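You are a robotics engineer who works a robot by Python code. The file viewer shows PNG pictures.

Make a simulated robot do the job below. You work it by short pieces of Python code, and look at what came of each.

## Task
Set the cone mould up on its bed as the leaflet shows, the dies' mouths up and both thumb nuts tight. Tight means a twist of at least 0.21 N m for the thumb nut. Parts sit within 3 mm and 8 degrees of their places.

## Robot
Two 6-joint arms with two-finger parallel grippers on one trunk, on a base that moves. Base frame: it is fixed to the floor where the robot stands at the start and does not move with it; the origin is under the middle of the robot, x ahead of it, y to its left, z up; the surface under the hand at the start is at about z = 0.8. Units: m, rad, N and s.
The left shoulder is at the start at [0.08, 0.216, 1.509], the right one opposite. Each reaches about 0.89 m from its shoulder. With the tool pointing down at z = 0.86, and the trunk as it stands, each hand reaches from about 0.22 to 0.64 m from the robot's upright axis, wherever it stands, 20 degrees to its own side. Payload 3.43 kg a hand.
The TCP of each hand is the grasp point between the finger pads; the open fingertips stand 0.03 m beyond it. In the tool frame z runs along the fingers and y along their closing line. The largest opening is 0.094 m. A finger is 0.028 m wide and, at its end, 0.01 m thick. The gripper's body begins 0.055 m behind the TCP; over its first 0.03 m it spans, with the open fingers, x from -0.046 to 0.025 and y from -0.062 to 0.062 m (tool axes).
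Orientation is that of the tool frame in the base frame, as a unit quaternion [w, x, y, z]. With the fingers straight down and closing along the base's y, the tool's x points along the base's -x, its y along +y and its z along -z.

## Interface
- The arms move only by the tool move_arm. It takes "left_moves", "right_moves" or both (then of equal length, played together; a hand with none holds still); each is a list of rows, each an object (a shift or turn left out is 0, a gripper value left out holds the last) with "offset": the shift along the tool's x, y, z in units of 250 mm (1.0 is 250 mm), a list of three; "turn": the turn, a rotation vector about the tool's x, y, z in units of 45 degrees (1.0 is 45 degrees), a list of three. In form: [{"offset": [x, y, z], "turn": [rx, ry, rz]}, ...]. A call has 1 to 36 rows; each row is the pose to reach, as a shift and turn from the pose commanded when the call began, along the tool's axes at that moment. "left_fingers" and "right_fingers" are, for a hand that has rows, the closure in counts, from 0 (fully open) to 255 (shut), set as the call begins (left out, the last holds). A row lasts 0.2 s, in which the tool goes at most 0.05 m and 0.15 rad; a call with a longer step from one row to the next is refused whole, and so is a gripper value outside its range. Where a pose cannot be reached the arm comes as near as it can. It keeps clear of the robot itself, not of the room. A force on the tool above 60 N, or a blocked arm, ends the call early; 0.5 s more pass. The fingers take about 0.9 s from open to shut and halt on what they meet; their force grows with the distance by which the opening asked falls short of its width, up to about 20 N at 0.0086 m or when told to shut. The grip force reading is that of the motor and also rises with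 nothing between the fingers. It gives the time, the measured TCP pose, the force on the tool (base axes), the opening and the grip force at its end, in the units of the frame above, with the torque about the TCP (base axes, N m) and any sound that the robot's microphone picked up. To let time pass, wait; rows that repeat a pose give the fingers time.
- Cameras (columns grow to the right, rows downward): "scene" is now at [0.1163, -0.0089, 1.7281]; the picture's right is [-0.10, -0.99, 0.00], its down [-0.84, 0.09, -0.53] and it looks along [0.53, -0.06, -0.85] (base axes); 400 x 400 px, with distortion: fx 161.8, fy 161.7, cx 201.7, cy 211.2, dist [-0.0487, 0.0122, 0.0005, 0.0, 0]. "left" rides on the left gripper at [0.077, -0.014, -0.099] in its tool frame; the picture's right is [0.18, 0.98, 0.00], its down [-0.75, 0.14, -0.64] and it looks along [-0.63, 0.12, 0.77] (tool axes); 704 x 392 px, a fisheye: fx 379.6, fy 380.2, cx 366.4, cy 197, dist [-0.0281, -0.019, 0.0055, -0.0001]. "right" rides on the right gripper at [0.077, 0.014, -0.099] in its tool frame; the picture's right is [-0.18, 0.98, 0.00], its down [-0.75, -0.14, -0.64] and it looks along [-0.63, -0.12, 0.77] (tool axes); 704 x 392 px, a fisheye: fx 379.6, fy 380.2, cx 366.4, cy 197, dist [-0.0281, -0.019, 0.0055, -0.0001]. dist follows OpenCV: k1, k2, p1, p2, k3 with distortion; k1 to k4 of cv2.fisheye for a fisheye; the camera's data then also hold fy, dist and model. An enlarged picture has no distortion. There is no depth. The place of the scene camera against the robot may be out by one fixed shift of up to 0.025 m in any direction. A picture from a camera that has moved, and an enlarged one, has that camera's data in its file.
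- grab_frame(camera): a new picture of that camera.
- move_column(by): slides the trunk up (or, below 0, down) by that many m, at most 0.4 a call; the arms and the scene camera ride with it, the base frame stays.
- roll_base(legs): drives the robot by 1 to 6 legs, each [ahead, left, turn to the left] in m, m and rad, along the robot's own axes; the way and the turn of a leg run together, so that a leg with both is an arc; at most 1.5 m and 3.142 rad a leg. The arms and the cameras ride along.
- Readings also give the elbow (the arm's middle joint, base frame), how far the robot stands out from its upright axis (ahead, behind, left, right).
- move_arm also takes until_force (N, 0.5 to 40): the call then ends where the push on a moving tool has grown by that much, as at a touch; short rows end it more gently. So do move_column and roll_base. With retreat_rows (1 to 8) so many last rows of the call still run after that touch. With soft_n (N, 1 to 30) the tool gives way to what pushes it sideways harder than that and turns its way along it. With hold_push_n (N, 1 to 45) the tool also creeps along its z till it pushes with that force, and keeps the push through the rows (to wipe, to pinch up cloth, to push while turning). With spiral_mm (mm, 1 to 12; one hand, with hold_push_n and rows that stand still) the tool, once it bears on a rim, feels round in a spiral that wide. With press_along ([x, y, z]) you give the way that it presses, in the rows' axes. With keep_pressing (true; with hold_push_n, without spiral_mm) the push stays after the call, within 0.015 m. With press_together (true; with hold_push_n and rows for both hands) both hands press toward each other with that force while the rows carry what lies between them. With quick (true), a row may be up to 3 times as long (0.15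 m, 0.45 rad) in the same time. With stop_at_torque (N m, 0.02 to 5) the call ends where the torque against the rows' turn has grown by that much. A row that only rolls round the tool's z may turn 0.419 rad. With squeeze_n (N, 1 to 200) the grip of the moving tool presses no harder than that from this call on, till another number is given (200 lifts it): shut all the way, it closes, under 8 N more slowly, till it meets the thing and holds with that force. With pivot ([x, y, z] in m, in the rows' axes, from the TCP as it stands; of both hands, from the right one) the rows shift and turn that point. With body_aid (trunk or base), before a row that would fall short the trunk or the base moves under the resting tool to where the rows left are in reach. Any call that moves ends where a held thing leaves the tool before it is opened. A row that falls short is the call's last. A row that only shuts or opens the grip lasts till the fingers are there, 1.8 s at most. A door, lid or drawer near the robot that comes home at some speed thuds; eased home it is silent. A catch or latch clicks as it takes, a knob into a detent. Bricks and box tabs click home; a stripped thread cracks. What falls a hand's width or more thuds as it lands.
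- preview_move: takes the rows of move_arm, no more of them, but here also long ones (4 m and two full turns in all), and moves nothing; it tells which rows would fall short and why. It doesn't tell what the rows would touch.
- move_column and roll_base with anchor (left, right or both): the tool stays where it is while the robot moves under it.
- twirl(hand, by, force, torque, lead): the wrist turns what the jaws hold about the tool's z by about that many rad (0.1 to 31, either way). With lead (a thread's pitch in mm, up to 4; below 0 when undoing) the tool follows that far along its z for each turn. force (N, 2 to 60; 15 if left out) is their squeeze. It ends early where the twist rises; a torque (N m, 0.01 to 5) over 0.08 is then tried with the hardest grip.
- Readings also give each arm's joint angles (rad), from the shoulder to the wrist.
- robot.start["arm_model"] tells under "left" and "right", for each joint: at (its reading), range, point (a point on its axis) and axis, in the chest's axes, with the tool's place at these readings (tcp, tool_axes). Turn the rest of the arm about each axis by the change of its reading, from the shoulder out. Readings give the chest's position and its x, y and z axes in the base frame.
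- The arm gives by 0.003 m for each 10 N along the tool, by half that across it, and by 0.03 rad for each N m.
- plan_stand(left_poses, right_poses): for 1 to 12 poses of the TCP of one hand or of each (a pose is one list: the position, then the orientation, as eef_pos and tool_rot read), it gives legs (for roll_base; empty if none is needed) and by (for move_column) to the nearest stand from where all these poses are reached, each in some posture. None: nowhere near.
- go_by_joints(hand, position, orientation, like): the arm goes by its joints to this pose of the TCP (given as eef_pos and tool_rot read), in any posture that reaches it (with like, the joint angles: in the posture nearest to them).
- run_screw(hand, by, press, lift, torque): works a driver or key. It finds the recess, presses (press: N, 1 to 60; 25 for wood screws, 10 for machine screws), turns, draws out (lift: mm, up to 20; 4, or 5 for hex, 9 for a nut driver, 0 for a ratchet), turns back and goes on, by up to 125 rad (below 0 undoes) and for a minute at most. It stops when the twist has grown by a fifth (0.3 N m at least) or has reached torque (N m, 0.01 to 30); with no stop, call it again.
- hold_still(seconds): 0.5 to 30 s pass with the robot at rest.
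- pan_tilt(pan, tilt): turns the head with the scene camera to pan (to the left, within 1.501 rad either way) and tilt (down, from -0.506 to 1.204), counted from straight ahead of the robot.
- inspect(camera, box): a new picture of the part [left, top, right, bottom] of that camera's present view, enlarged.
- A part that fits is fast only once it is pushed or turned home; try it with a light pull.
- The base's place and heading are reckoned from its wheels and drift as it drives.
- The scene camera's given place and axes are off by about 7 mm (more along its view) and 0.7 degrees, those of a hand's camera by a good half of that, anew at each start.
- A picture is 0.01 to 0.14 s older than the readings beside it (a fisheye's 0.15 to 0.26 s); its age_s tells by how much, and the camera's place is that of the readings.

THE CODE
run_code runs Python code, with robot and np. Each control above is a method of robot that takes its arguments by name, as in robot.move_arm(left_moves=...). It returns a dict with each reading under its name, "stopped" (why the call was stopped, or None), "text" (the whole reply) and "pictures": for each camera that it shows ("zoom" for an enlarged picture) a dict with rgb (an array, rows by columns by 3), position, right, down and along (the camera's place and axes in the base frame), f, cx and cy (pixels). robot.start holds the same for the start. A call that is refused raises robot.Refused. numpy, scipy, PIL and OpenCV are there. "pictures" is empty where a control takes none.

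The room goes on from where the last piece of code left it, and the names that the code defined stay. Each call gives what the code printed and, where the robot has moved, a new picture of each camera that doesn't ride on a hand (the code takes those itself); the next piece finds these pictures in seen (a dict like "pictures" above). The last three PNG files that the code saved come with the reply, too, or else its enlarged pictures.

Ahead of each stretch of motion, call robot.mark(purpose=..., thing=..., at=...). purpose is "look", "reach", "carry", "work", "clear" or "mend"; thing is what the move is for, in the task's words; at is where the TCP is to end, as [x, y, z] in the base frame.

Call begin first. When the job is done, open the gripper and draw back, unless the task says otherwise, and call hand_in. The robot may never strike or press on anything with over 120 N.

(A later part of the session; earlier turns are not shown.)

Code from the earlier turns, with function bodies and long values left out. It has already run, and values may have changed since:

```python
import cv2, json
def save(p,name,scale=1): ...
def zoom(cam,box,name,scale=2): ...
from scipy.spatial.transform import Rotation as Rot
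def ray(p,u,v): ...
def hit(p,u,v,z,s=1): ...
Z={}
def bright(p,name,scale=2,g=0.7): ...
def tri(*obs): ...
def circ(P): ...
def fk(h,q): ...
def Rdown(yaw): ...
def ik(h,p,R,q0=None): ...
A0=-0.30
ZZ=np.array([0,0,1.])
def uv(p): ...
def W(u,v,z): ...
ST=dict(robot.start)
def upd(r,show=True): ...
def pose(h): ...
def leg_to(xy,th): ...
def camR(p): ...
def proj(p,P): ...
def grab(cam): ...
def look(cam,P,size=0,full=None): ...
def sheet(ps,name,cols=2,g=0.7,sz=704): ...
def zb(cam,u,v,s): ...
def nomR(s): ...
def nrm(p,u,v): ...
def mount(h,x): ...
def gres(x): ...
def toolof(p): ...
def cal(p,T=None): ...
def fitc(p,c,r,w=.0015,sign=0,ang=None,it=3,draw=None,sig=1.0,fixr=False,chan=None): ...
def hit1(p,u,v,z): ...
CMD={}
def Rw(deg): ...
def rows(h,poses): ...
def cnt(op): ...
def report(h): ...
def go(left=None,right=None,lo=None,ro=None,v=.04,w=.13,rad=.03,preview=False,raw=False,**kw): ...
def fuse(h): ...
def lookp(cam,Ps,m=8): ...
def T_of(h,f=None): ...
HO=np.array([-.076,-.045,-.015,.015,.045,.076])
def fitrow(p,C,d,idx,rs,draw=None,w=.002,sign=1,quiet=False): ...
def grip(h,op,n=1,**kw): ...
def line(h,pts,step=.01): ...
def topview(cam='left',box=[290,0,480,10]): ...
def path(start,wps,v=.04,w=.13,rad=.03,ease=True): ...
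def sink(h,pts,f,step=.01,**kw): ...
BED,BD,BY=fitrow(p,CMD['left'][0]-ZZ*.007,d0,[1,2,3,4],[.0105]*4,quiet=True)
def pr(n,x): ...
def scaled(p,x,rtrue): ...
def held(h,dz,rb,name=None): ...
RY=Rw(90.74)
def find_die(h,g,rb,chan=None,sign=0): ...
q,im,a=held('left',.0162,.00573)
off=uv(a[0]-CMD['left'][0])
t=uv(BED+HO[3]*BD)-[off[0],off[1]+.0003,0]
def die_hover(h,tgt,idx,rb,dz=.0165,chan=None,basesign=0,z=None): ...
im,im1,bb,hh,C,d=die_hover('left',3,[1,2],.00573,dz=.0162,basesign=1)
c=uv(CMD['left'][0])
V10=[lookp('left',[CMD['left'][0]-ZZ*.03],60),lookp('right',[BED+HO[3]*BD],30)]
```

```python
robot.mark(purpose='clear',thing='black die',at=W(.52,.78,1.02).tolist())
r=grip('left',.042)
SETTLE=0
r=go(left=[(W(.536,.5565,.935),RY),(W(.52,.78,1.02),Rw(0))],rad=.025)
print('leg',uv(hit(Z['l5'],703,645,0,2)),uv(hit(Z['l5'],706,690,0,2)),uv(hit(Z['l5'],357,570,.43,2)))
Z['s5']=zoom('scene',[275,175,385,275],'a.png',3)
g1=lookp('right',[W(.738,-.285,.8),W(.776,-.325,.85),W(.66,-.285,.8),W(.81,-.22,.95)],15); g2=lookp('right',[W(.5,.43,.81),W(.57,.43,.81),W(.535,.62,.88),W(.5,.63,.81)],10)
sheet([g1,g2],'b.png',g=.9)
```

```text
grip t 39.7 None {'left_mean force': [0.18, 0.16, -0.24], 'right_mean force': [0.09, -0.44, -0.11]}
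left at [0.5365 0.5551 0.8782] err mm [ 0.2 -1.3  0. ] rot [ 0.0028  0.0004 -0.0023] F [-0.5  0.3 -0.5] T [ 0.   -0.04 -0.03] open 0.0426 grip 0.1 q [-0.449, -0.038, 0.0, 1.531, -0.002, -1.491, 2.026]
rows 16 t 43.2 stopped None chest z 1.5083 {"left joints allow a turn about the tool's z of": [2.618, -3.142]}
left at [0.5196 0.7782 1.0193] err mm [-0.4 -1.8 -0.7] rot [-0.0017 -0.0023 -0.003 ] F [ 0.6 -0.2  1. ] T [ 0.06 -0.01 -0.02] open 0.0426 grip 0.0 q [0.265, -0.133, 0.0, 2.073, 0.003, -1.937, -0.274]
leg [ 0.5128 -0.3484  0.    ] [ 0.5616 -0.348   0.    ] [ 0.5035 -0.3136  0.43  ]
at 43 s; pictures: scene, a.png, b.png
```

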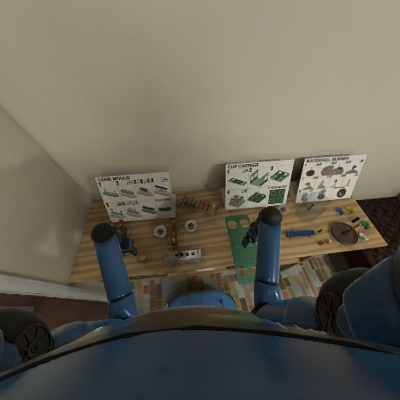

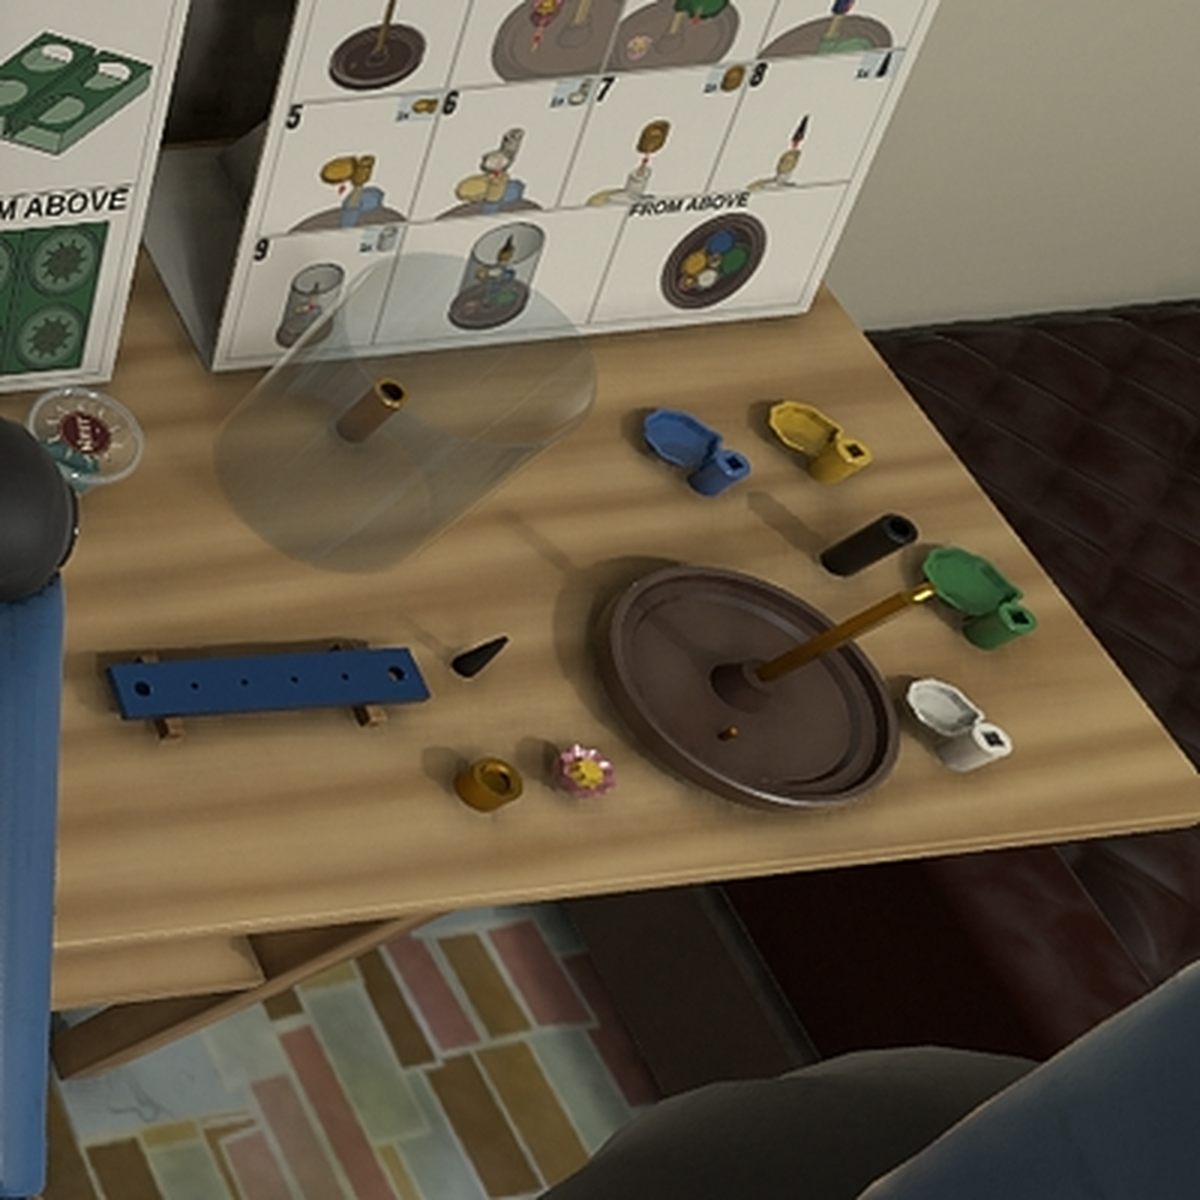

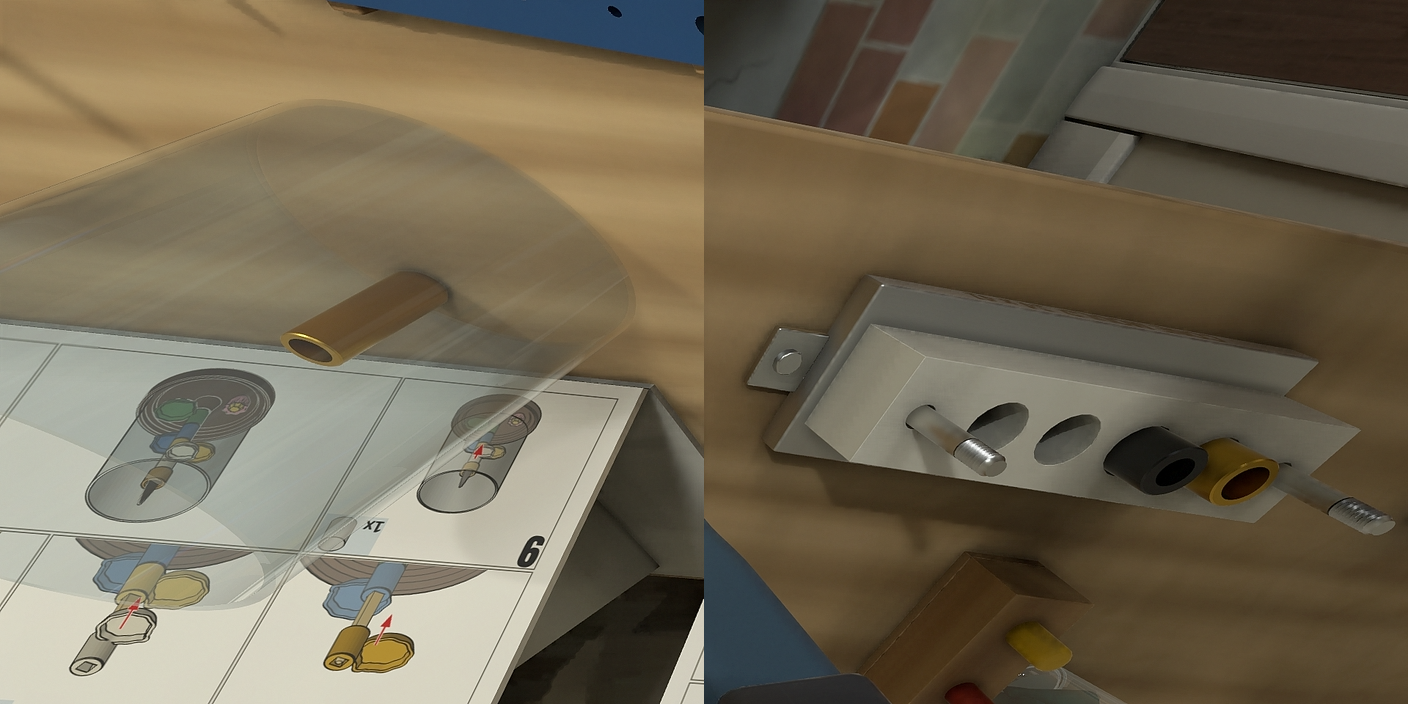

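```python
print([uv(hit(Z['s5'],u,v,0,3)) for u,v in[(660,1100),(565,905),(55,1080)]])
for z in(.2,.3,.4,.45,.5,.6): print(z,[uv(hit(Z['s5'],u,v,z,3)) for u,v in[(815,1060),(720,890),(960,1045),(900,870),(1060,300)]])
print('post top',tri((Z['s5'],925,590,3),(Z['r2'],515,630,3))); 
print('post',uv(tri((Z['s5'],925,590,3),(Z['r2'],515,630,3))[0]),'blk2',uv(tri((Z['s5'],898,528,3),(Z['r2'],693,603,3))[0]),'brass2',uv(tri((Z['s5'],390,392,3),(Z['r1'],547,451,3))[0]))
S1=grab('scene'); bright(S1,'a.png',3,.6)
Z['s6']=zoom('scene',[270,190,400,340],'b.png',3); bright(Z['s6'],'b.png',3,.5)
p=robot.inspect(camera='right',box=[0,0,330,40])['pictures']['zoom']; bright(p,'c.png',1,.5)
```

```text
[array([ 0.4483, -0.9548,  0.    ]), array([ 0.6438, -0.962 ,  0.    ]), array([ 0.5258, -0.3624,  0.    ])]
0.2 [array([ 0.4461, -0.9453,  0.2   ]), array([ 0.5997, -0.9482,  0.2   ]), array([ 0.4455, -1.0822,  0.2   ]), array([ 0.6011, -1.1285,  0.2   ]), array([ 1.2191, -1.736 ,  0.2   ])]
0.3 [array([ 0.4345, -0.8524,  0.3   ]), array([ 0.5781, -0.8551,  0.3   ]), array([ 0.434 , -0.9803,  0.3   ]), array([ 0.5794, -1.0236,  0.3   ]), array([ 1.157 , -1.5913,  0.3   ])]
0.4 [array([ 0.4229, -0.7595,  0.4   ]), array([ 0.5564, -0.762 ,  0.4   ]), array([ 0.4224, -0.8784,  0.4   ]), array([ 0.5577, -0.9187,  0.4   ]), array([ 1.0948, -1.4467,  0.4   ])]
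0.45 [array([ 0.4171, -0.713 ,  0.45  ]), array([ 0.5456, -0.7154,  0.45  ]), array([ 0.4167, -0.8275,  0.45  ]), array([ 0.5468, -0.8663,  0.45  ]), array([ 1.0637, -1.3744,  0.45  ])]
0.5 [array([ 0.4113, -0.6666,  0.5   ]), array([ 0.5348, -0.6689,  0.5   ]), array([ 0.4109, -0.7766,  0.5   ]), array([ 0.5359, -0.8138,  0.5   ]), array([ 1.0326, -1.302 ,  0.5   ])]
0.6 [array([ 0.3998, -0.5737,  0.6   ]), array([ 0.5132, -0.5758,  0.6   ]), array([ 0.3993, -0.6747,  0.6   ]), array([ 0.5142, -0.7089,  0.6   ]), array([ 0.9705, -1.1574,  0.6   ])]
post top (array([ 0.4193, -0.593 ,  0.9543]), [0.0019, 0.0019])
post [ 0.5758 -0.4426  0.9543] blk2 [ 0.6524 -0.5596  0.8642] brass2 [ 0.7792 -0.3042  0.8613]
at 43 s; pictures: a.png, b.png, c.png
```

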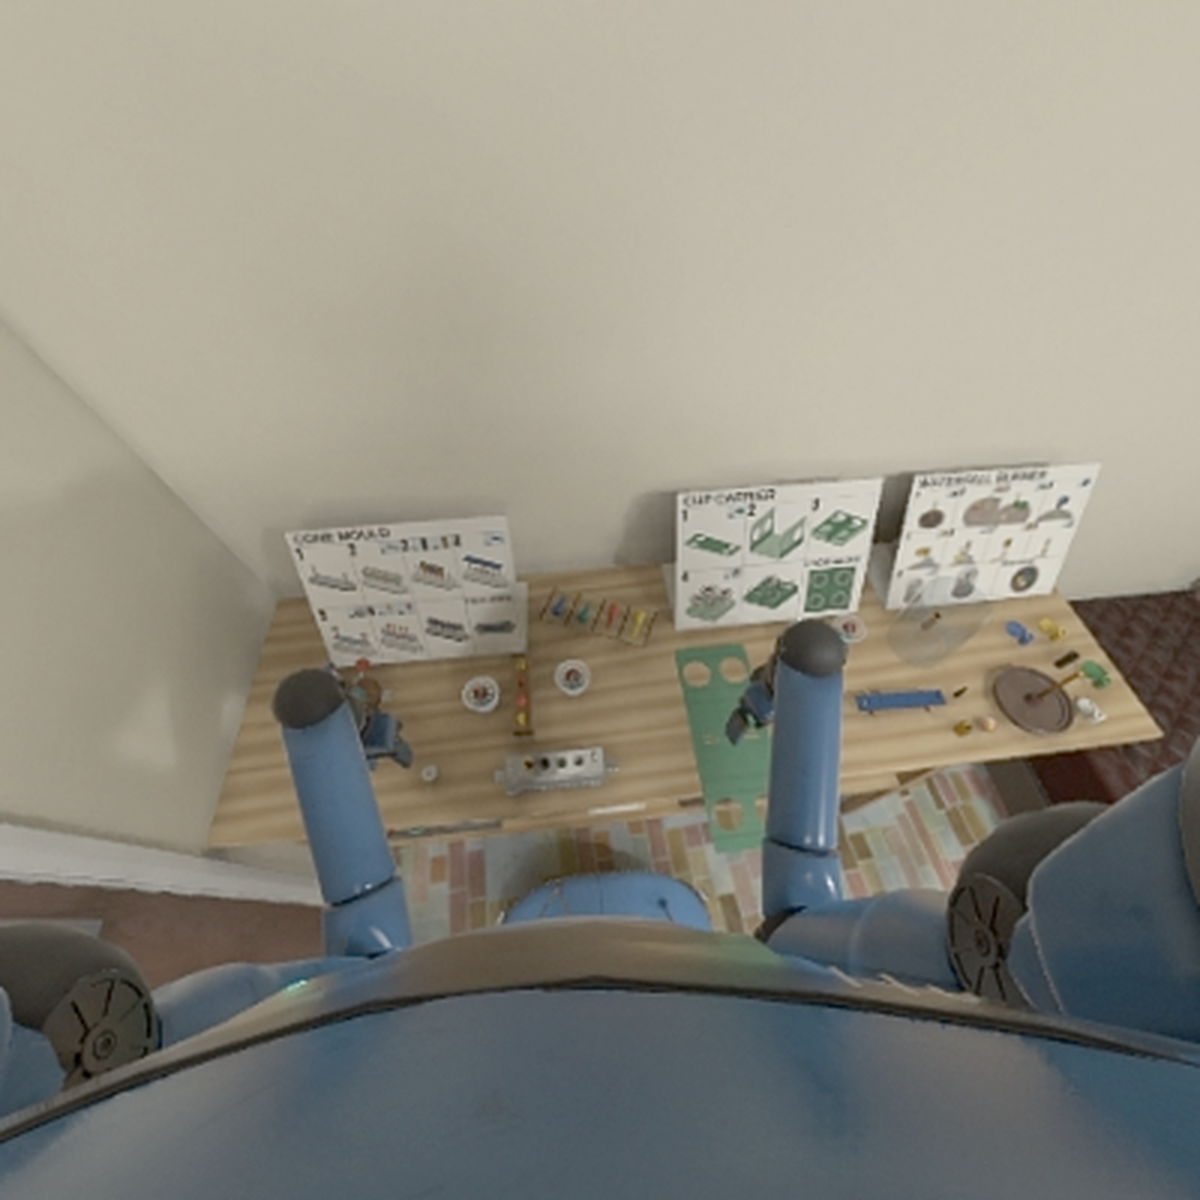

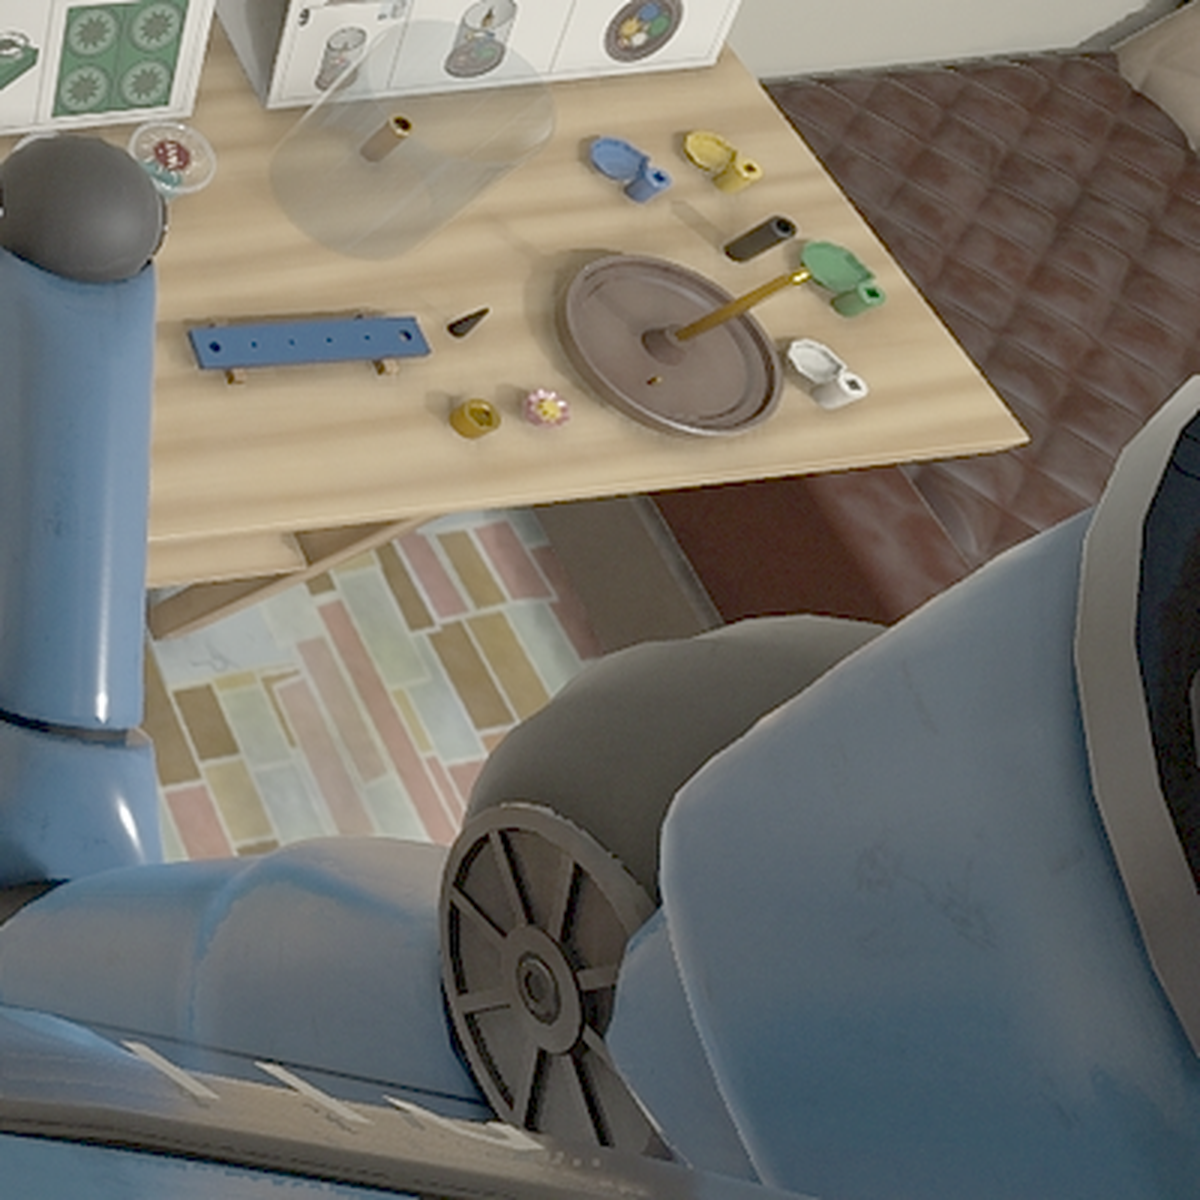

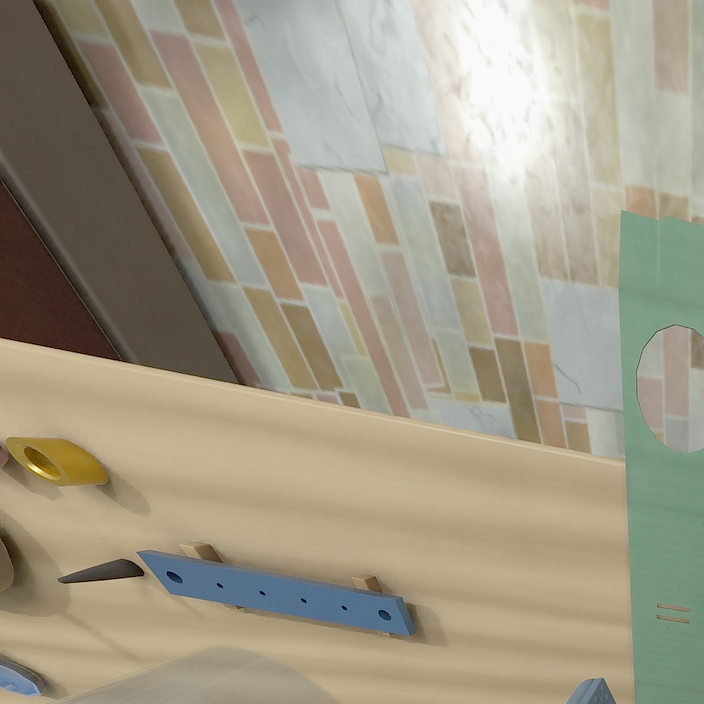

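```python
def vzline(p,u,v,s=1):
    a=uv(hit(p,u,v,0,s)); b=uv(hit(p,u,v,1,s)); return a[1],b[1]-a[1]
for n,obs in dict(lower=[(Z['s5'],660,1100,3),(p,243,385,1),(p,40,0,1),(Z['r3'],432,428,2),(Z['r3'],217,0,2),(Z['l5'],135,500,2)],upper=[(Z['s5'],815,1060,3),(p,122,360,1),(Z['r3'],213,386,2)]).items():
    Ls=np.array([vzline(*o) for o in obs]); print(Ls); s=np.linalg.lstsq(np.c_[np.ones(len(Ls)),-Ls[:,1]],Ls[:,0],rcond=None)[0]; print(n,'v,z',s)
# base outline from start pictures (base frame)
print('wheel R',tri((Z['r3'],1185,435,2),(Z['l5'],835,480,2)),'side clip R',tri((Z['r3'],1062,385,2),(Z['l5'],715,372,2)))
for z in(.05,.1,.15): print(z,hit(Z['r3'],1030,350,z,2),hit(Z['r3'],1180,462,z,2),hit(Z['l5'],1345,335,z,2),hit(Z['l5'],1200,590,z,2), uv(hit(Z['s2'],1090,1105,z,3))-[.15,.484,0],uv(hit(Z['s2'],572,1172,z,3))-[.15,.484,0])
```

```text
[[-0.9548  0.8271]
 [-0.9607  1.0229]
 [-0.9586  1.021 ]
 [-0.9565  0.8926]
 [-0.9627  0.8978]
 [-0.9469  1.1603]]
lower v,z [-0.9792 -0.0232]
[[-1.1311  0.9291]
 [-1.1984  1.2346]
 [-1.1615  1.0647]]
upper v,z [-0.927   0.2199]
wheel R (array([ 0.2255, -0.1948,  0.1675]), [0.0078, 0.0078]) side clip R (array([ 0.1778, -0.2942,  0.1593]), [0.0073, 0.0073])
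0.05 [ 0.1079 -0.3441  0.05  ] [ 0.1954 -0.2262  0.05  ] [0.0176 0.3006 0.05  ] [0.2216 0.1715 0.05  ] [ 0.1768 -0.3281  0.05  ] [0.1682 0.316  0.05  ]
0.1 [ 0.1269 -0.3315  0.1   ] [ 0.2105 -0.2188  0.1   ] [0.0338 0.3    0.1   ] [0.2286 0.1768 0.1   ] [ 0.175  -0.3186  0.1   ] [0.1667 0.3063 0.1   ]
0.15 [ 0.1459 -0.3189  0.15  ] [ 0.2257 -0.2113  0.15  ] [0.0501 0.2995 0.15  ] [0.2356 0.1821 0.15  ] [ 0.1733 -0.3091  0.15  ] [0.1653 0.2966 0.15  ]
at 43 s; pictures: none, as the robot has not moved
```

```python
def drive(u,v,th=A0):
    x0,y0,h0=ST['robot x, y, heading']; r=upd(robot.roll_base(legs=[leg_to(W(u,v,0),th)])); x1,y1,h1=ST['robot x, y, heading']
    print('drive t',r['t'],r['stopped'],uv(np.array([x1,y1])),h1,{k:v for k,v in r.items() if k not in robot.start})
    Rz=Rot.from_euler('z',h1-h0).as_matrix()
    for h in CMD: CMD[h]=(Rz@(CMD[h][0]-[x0,y0,0])+[x1,y1,0],Rz@CMD[h][1]); report(h)
    return r
robot.mark(purpose='reach',thing='brass die',at=W(.776,-.325,.866).tolist())
r=drive(.175,-.43)
Z['s7']=zoom('scene',[130,170,260,280],'a.png',3)
R5=fuse('right'); L5=fuse('left'); bright(R5,'b.png',2,.9); bright(L5,'c.png',2,.8)
```

```text
drive t 49.0 None [ 0.1782 -0.4405  0.    ] -0.305 {}
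left at [ 0.5489 -0.1443  1.0186] err mm [ 1.2  2.3 -1.4] rot [-0.0037 -0.0026 -0.0043] F [-0.2 -0.7  0.4] T [-0.01  0.02  0.  ] open 0.0426 grip 0.2 q [0.265, -0.133, 0.0, 2.072, 0.002, -1.939, -0.272]
right at [ 0.5449 -0.7223  1.0251] err mm [-1.9  3.   0.8] rot [-0.0051  0.0025 -0.0041] F [ 0.5 -0.   0.4] T [-0.02 -0.02 -0.01] open 0.094 grip 0.1 q [0.234, -0.14, 0.0, 2.096, -0.003, -1.957, -0.578]
right cam-derived err mm [-3.   3.6  0.6] rot [-0.0037  0.0001 -0.0045]
left cam-derived err mm [ 1.   3.  -0.8] rot [-0.0008 -0.0018 -0.0048]
at 49 s; pictures: scene, a.png, b.png, c.png
```

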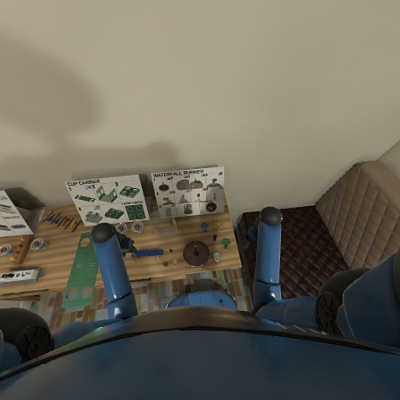

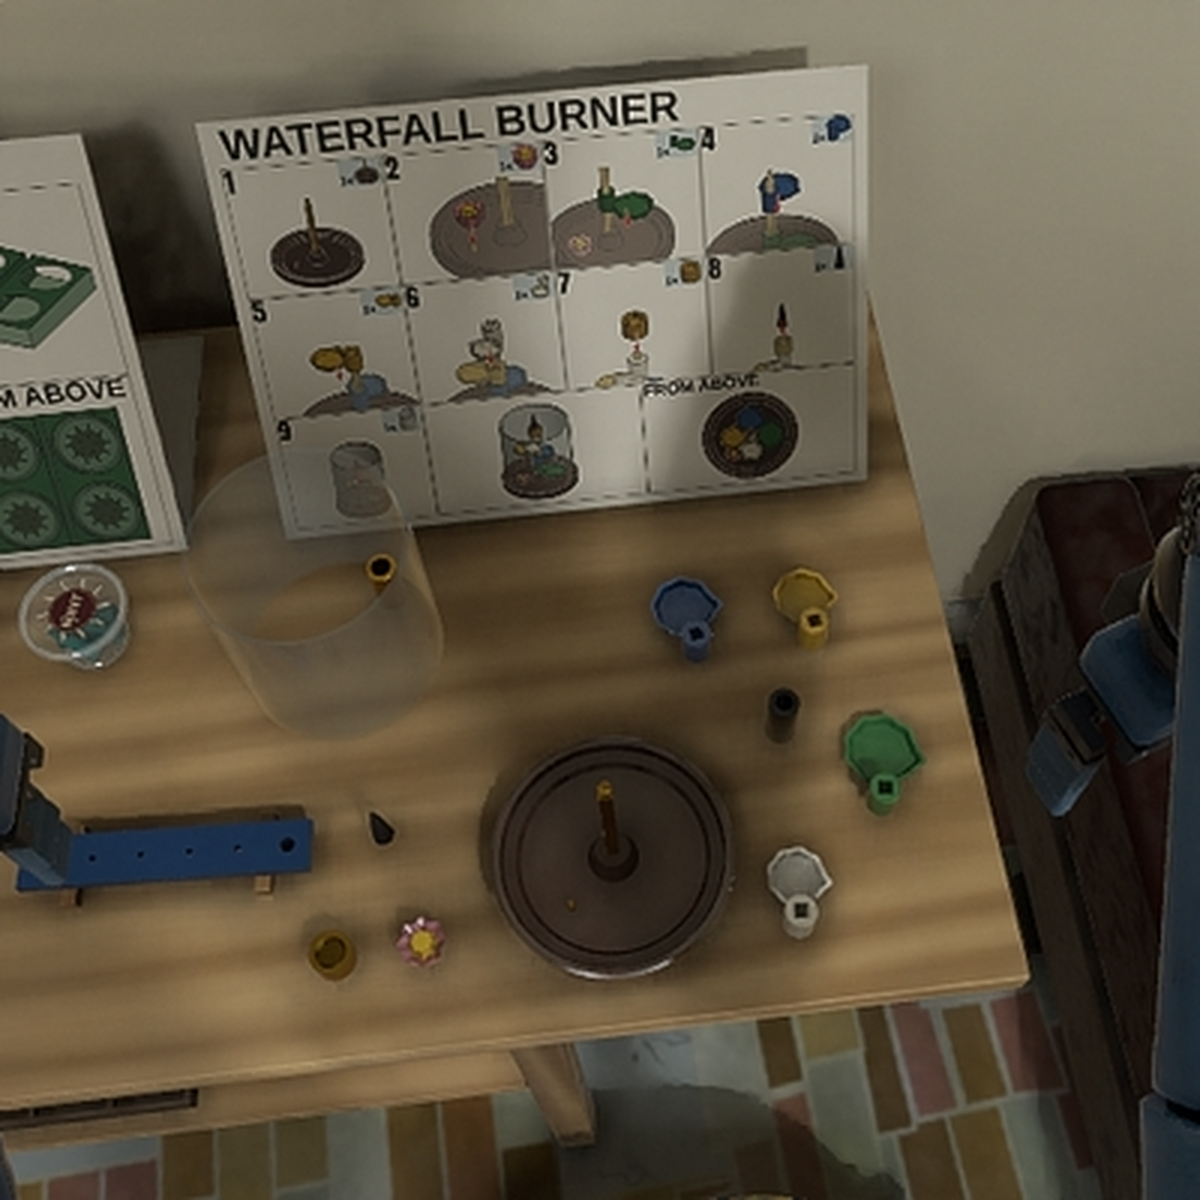

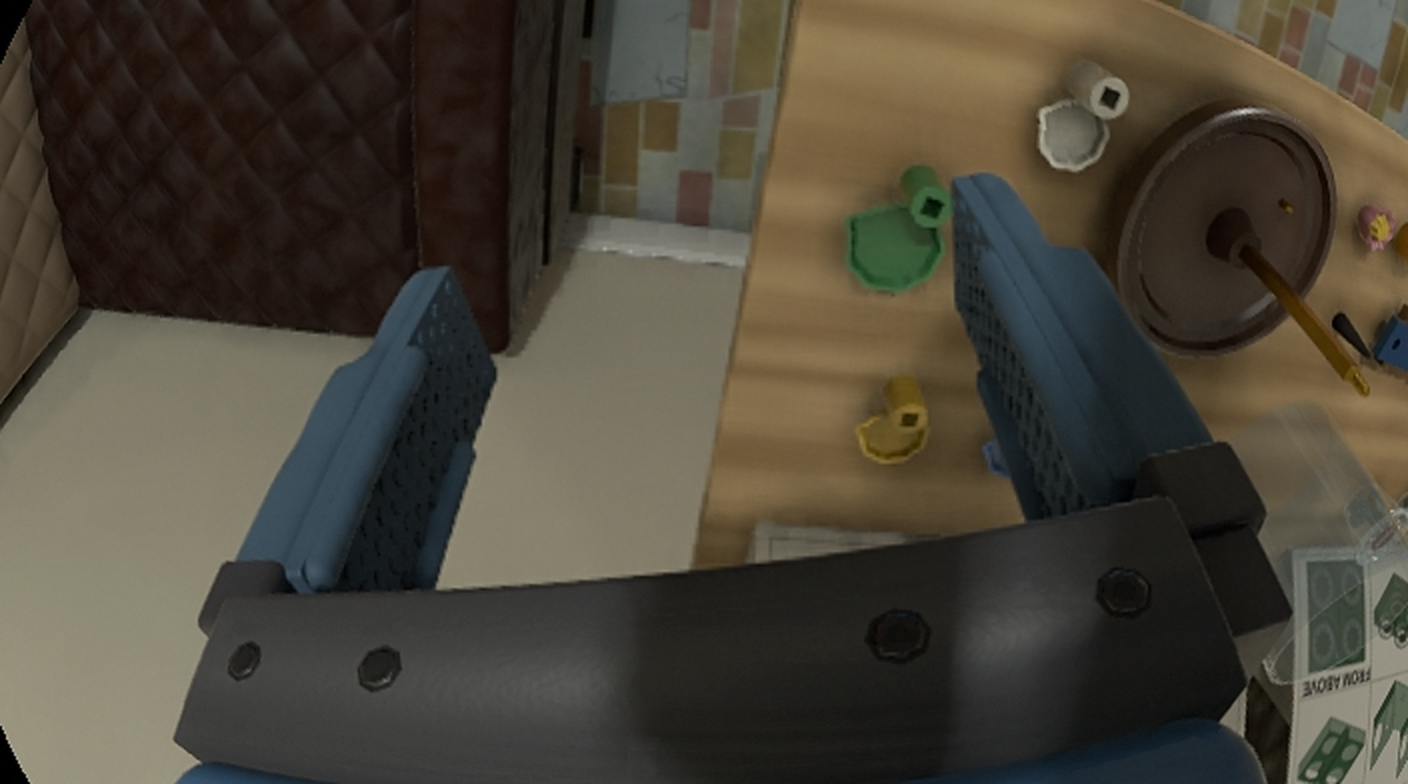

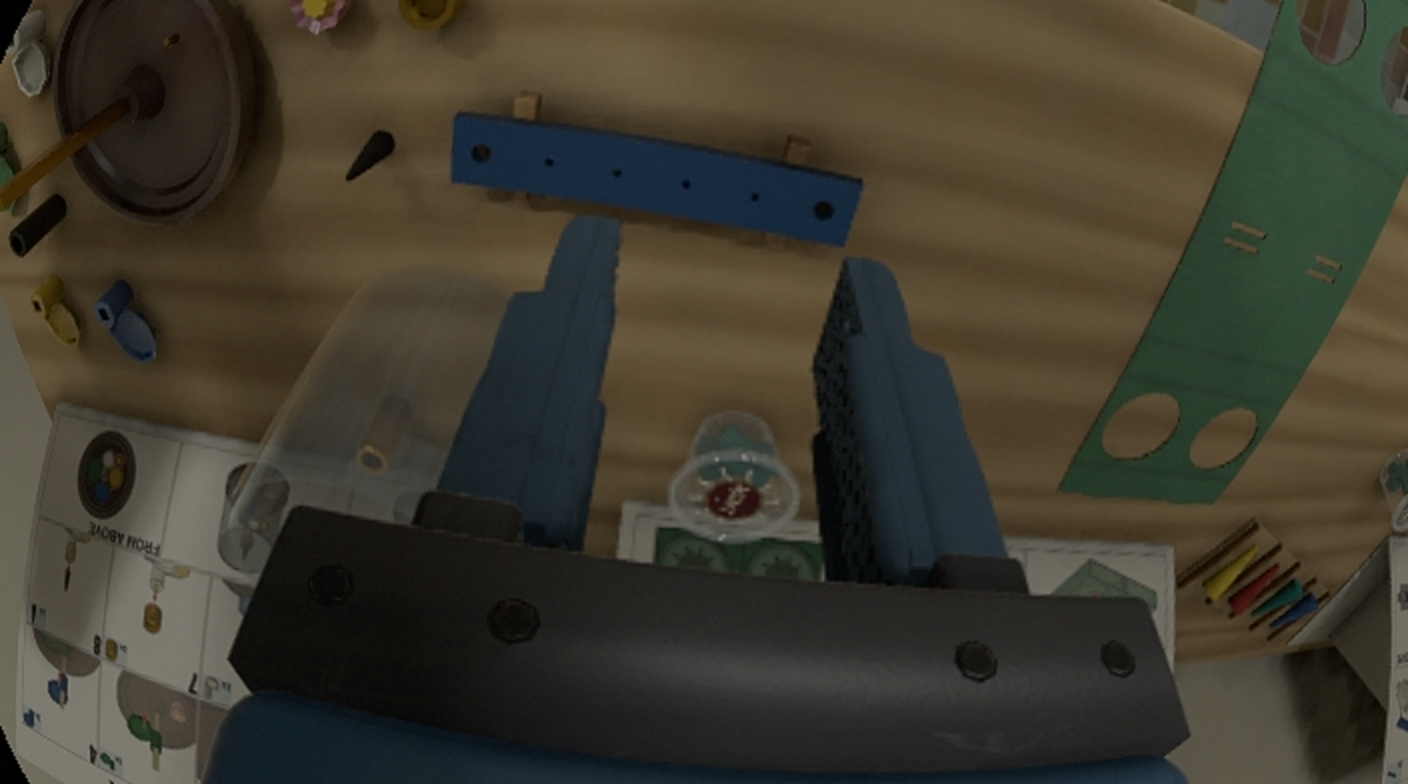

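```python
def resync(dyaw):
    for h in CMD: CMD[h]=(T_of(h)[0],Rot.from_euler('z',dyaw).as_matrix()@CMD[h][1])
resync(-.0042)
SO=np.array([-.009,-.002,0])
Z['s8']=zoom('scene',[135,195,202,262],'a.png',3)
G1=[cal(lookp('left',[W(.738,-.295,.8),W(.776,-.335,.85),W(.66,-.295,.8),W(.7,-.37,.95)],15),CMD['left']),cal(lookp('left',[W(.594,-.09,.825),W(.594,-.28,.825)],15),CMD['left']),
    cal(lookp('right',[W(.738,-.295,.8),W(.66,-.295,.8),W(.74,-.37,.95),W(.66,-.3,.95)],15),CMD['right']),cal(lookp('left',[W(.776,-.335,.83)],15),CMD['left'])]
sheet(G1,'b.png',g=.8)
f=cal(L5,CMD['left']); fr=cal(R5,CMD['right'])
print('brass',uv(hit(f,373,459,.849,2)),uv(hit(Z['s7'],380,569,.849,3))+SO)
print('black',uv(hit(f,19,243,.849,2)),uv(hit(Z['s7'],784,702,.849,3))+SO)
print('bar',uv(hit(f,481,153,.825,2)),uv(hit(f,823,210,.825,2)),uv(hit(Z['s7'],287,845,.825,3))+SO)
x,e=tri((f,348,177,2),(fr,1368,356,2)); print('cone tip',uv(x),e)
x,e=tri((Z['s7'],604,790,3),(fr,1365,391,2)); print('post',uv(x),e)
```

```text
brass [ 0.7696 -0.3055  0.849 ] [ 0.7735 -0.3079  0.849 ]
black [ 0.6462 -0.5563  0.849 ] [ 0.6487 -0.565   0.849 ]
bar [ 0.5963 -0.2426  0.825 ] [ 0.602  -0.0938  0.825 ] [ 0.597  -0.2452  0.825 ]
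cone tip [ 0.6054 -0.3006  0.8406] [0.0004, 0.0004]
post [ 0.5752 -0.443   0.9426] [0.0026, 0.0026]
at 49 s; pictures: a.png, b.png
```

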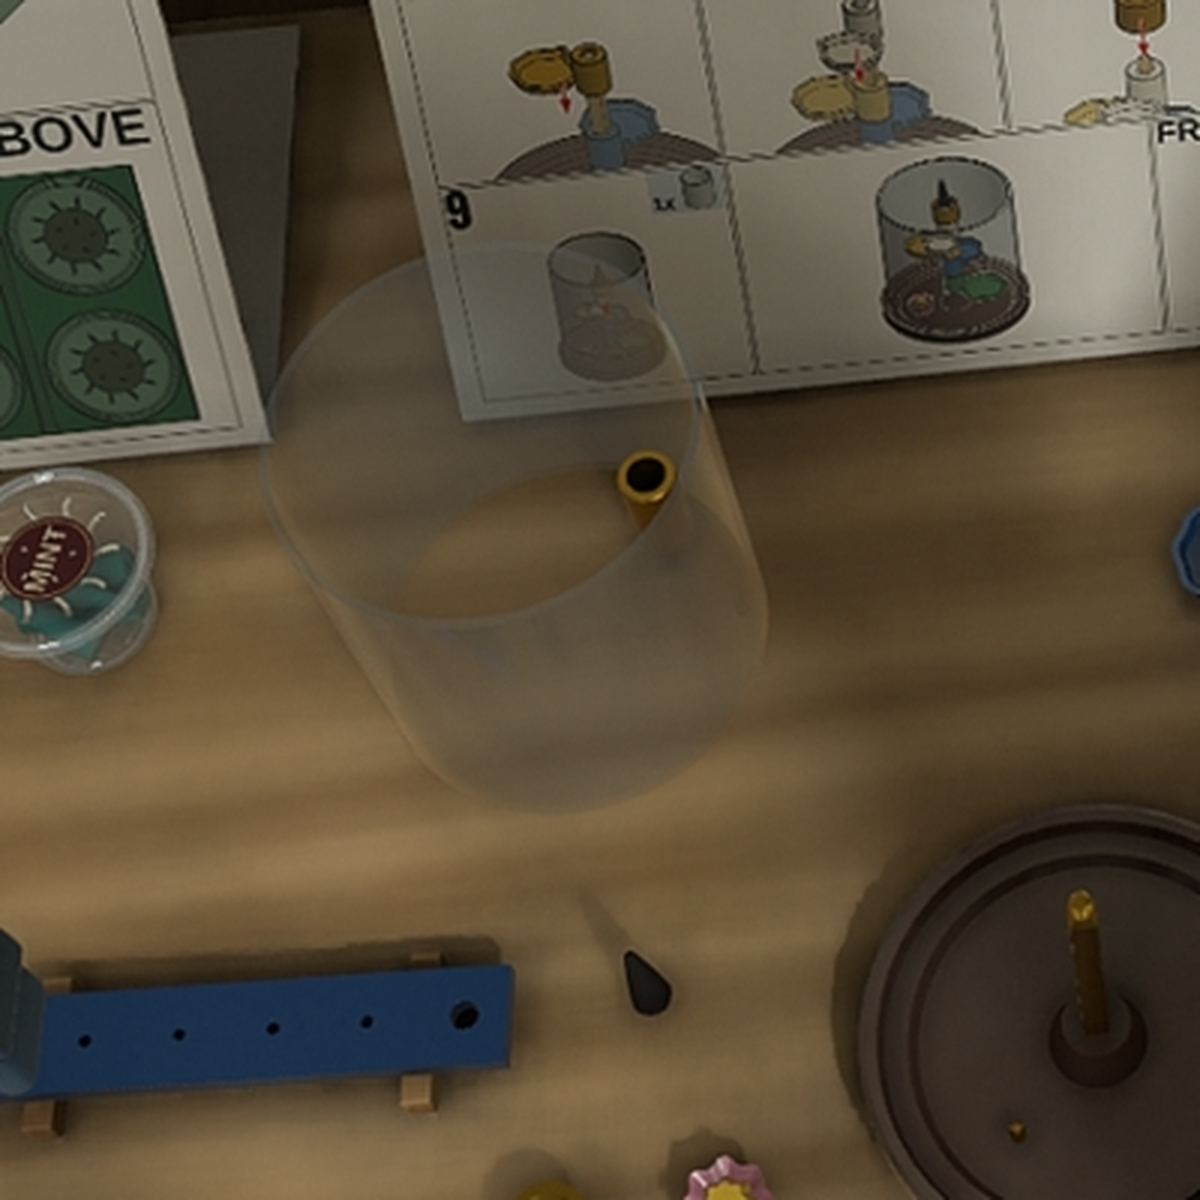

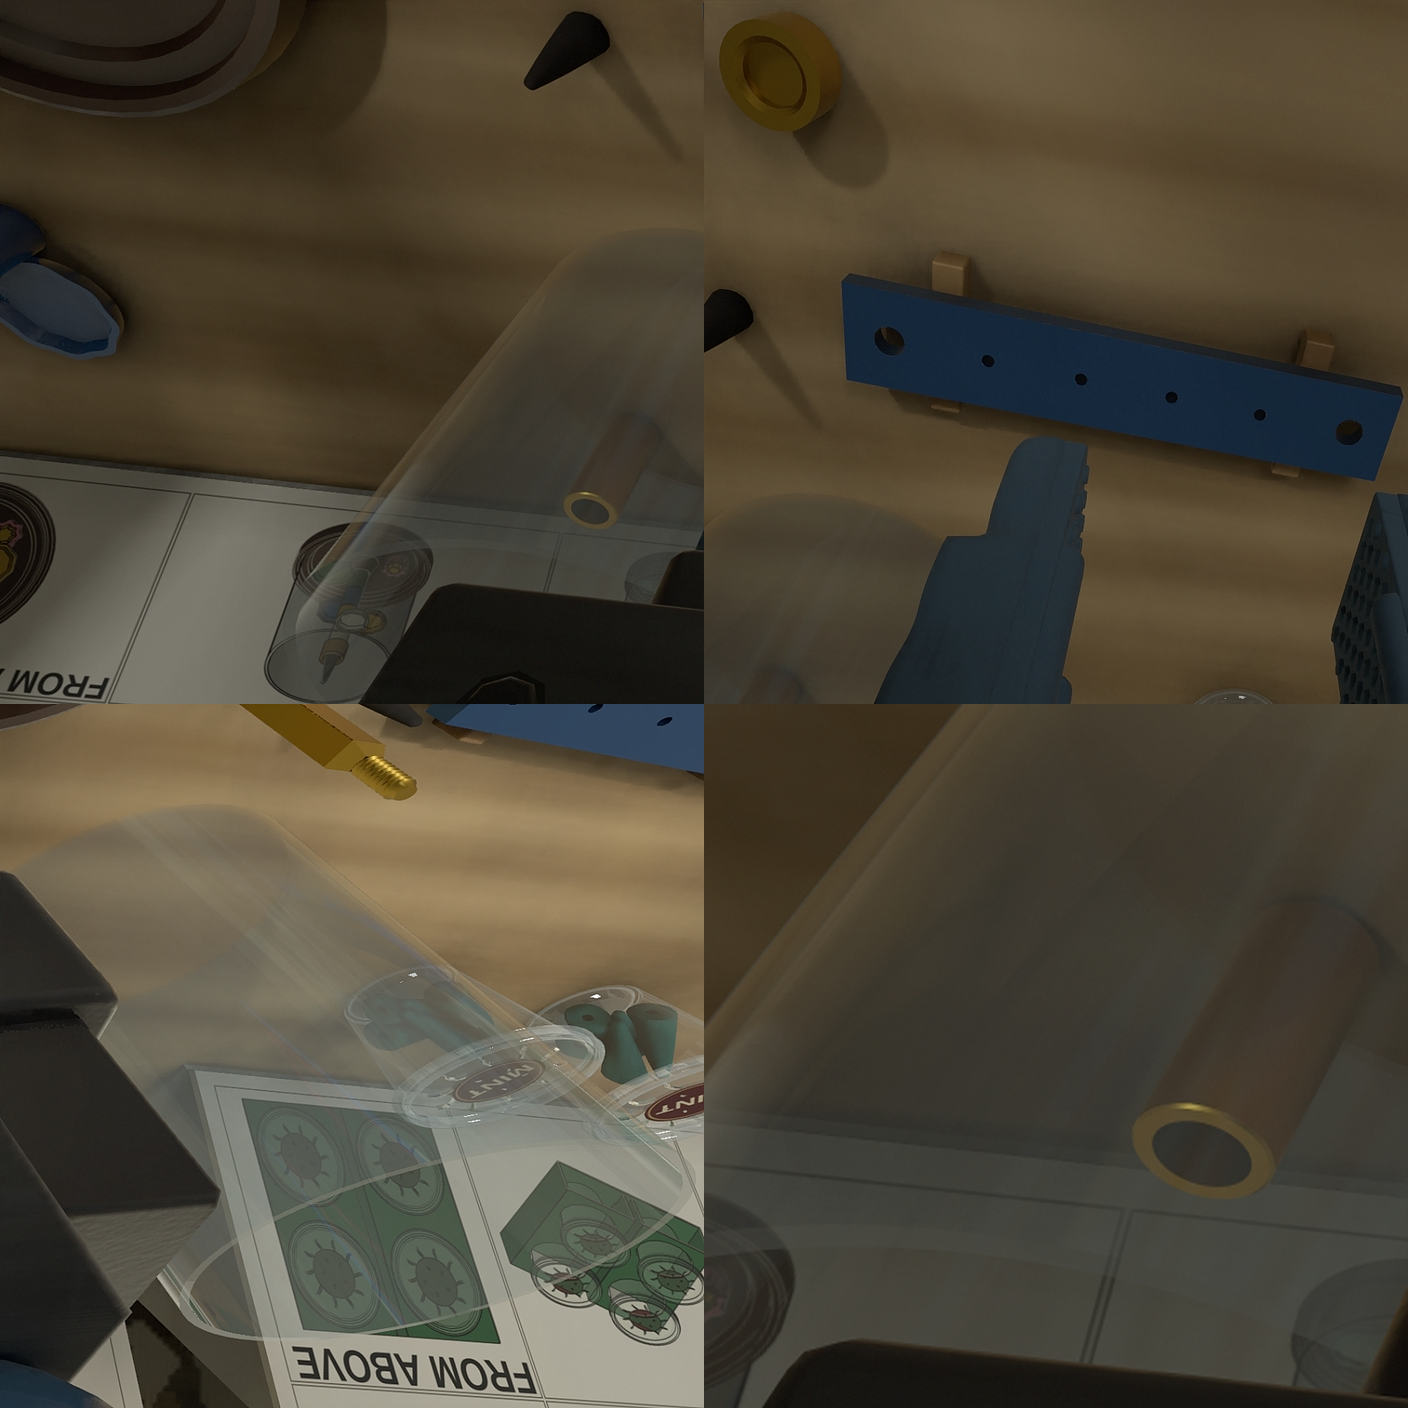

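```python
rim=[(262,460),(300,345),(380,275),(500,240),(690,350),(700,420),(660,520),(570,595),(450,628),(350,600),(290,545)]
for z in(.95,.96,.97): print('scene rim',z,circ([uv(hit(Z['s8'],u,v,z,3))+SO for u,v in rim]))
print('scene base',circ([uv(hit(Z['s8'],u,v,.802,3))+SO for u,v in[(768,620),(745,705),(670,780),(560,812),(470,795),(410,750)]]))
rr=[(155,1280),(180,1318),(260,1337),(400,1325),(550,1275),(660,1220),(694,1180),(660,1145)]
for z in(.95,.955,.96): print('right rim',z,circ([uv(hit1(G1[2],u,v-704,z)) for u,v in rr]))
print('left base',circ([uv(hit1(G1[0],u,v,.802)) for u,v in[(560,270),(600,238),(660,228),(700,230)]]+[uv(hit1(G1[1],u-704,v,.802)) for u,v in[(720,512),(790,493),(870,503),(940,533)]]))
print('die',uv(hit1(G1[3],498,449,.848)),uv(hit(Z['s8'],646,475,.848,3))+SO)
Hs=[hit1(G1[1],u-704,v,.82) for u,v in[(889,341),(1349,432)]]
BARC,BARD,BARY=fitrow(G1[1],(Hs[0]+Hs[1])/2,(Hs[1]-Hs[0])/.152,[0,1,2,3,4,5],[.0047,.0019,.0019,.0019,.0019,.0047],w=.001,sign=0)
print([uv(hit1(G1[1],u-704,v,BARC[2])) for u,v in[(842,281),(846,380),(1375,481),(1403,394)]])
print('leaflet foot',uv(hit(Z['s7'],287,539,.802,3))+SO,uv(hit(Z['s7'],866,480,.802,3))+SO)
```

```text
scene rim 0.95 (array([ 0.7418, -0.2741]), np.float64(0.06789), np.float64(0.00056))
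scene rim 0.96 (array([ 0.736 , -0.2763]), np.float64(0.06701), np.float64(0.00056))
scene rim 0.97 (array([ 0.7301, -0.2786]), np.float64(0.06614), np.float64(0.00055))
scene base (array([ 0.741 , -0.2758]), np.float64(0.06871), np.float64(0.0003))
right rim 0.95 (array([ 0.7415, -0.2772]), np.float64(0.07072), np.float64(0.0021))
right rim 0.955 (array([ 0.7334, -0.2906]), np.float64(0.06863), np.float64(0.00204))
right rim 0.96 (array([ 0.7254, -0.304 ]), np.float64(0.06653), np.float64(0.00198))
left base (array([ 0.738 , -0.2712]), np.float64(0.06747), np.float64(0.00073))
die [ 0.7733 -0.3068  0.848 ] [ 0.7753 -0.3086  0.848 ]
   0 [ 0.5991 -0.2436  0.82  ] 0.00459 7e-05
   1 [ 0.6004 -0.2127  0.82  ] 0.00193 7e-05
   2 [ 0.6015 -0.1827  0.82  ] 0.00192 9e-05
   3 [ 0.6027 -0.1528  0.82  ] 0.00192 8e-05
   4 [ 0.6039 -0.1229  0.82  ] 0.00194 7e-05
   5 [ 0.605  -0.0919  0.82  ] 0.00458 7e-05
row centre [ 0.6023 -0.1678  0.8195] yaw 87.78 resid mm [0.03 0.02 0.01 0.03 0.03 0.04]
[array([ 0.5828, -0.2567,  0.8195]), array([ 0.615 , -0.2583,  0.8195]), array([ 0.6217, -0.078 ,  0.8195]), array([ 0.5889, -0.0775,  0.8195])]
leaflet foot [ 0.8313 -0.234   0.802 ] [ 0.8359 -0.658   0.802 ]
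at 49 s; pictures: none, as the robot has not moved
```

```python
def column(by):
    z0={h:pose(h)[0][2] for h in CMD}; r=upd(robot.move_column(by=by)); print('column',r['t'],r['stopped'],r['chest position'])
    for h in CMD: CMD[h]=(CMD[h][0]+ZZ*by,CMD[h][1]); report(h)
GC=np.array([.740,-.274]); gy=-20
def rimpt(G,z): return W(G[0]+.0665*np.sin(np.radians(gy)),G[1]-.0665*np.cos(np.radians(gy)),z)
robot.mark(purpose='reach',thing='glass round the brass die',at=rimpt(GC,.925).tolist())
column(-.045)
SETTLE=2
wp=[(W(.69,-.52,.998),Rw(-5)),(rimpt(GC,.998),Rw(gy))]
r=go(right=wp+[(rimpt(GC,.925),Rw(gy)),(rimpt(GC,.995),Rw(gy)),(rimpt([.745,-.51],.995),Rw(gy))],preview=True)
r2=go(left=[(W(.774,-.3075,.93),Rw(0)),(W(.774,-.3075,.862),Rw(0))],preview=True)
if 'every row' in r['text']:
    r=go(right=wp,ro=.034)
    R6=fuse('right'); bright(R6,'b.png',2,.9)
    G2=[cal(lookp('right',[rimpt(GC,.952),W(.68,-.27,.952),W(.74,-.21,.952)],25),CMD['right']),cal(lookp('right',[W(.68,-.274,.8),W(.81,-.274,.8),W(.74,-.35,.8),W(.74,-.2,.8)],15),CMD['right'])]
    ims=[]
    for p in G2:
        im=p['rgb'].copy(); th=np.linspace(0,2*np.pi,60)
        for z in(.952,.802):
            for x,y in proj(p,[W(GC[0]+.068*np.cos(t),GC[1]+.068*np.sin(t),z) for t in th]): cv2.circle(im,(int(x),int(y)),1,(255,0,0),-1)
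        ims.append(im)
    sheet(ims,'a.png',g=.9)
```

```text
column 50.0 None [0.0419, -0.472, 1.4627]
left at [ 0.5494 -0.1458  0.9757] err mm [ 0.7 -1.9  1.8] rot [-0.0017 -0.0023 -0.0001] F [ 0.2  0.6 -0.7] T [-0.02  0.03  0.01] open 0.0426 grip 0.1 q [0.265, -0.131, 0.0, 2.075, 0.002, -1.943, -0.272]
right at [ 0.5444 -0.7229  0.9793] err mm [ 0.1 -0.9 -0.7] rot [-0.0044  0.0006  0.0001] F [-0.2  0.4 -0.3] T [-0.01 -0.03 -0.01] open 0.094 grip 0.0 q [0.232, -0.138, 0.0, 2.1, -0.003, -1.96, -0.578]
25 every row is in reach
13 every row is in reach
rows 15 t 53.0 stopped None chest z 1.4628 {'left_mean force': [0.33, -0.04, -0.05], 'right_mean force': [0.03, 0.23, -0.38], "right joints allow a turn about the tool's z of": [1.92, -3.84]}
right at [ 0.7169 -0.3373  0.9966] err mm [-0.4 -0.8 -1.4] rot [0.0001 0.004  0.0043] F [1.  0.4 0.6] T [-0.02  0.    0.  ] open 0.0342 grip 0.1 q [-0.606, 0.613, 0.0, 1.117, 0.002, -1.733, 0.949]
right cam-derived err mm [ 0.4  0.2 -1.7] rot [0.0015 0.0034 0.0036]
at 53 s; pictures: scene, b.png, a.png
```

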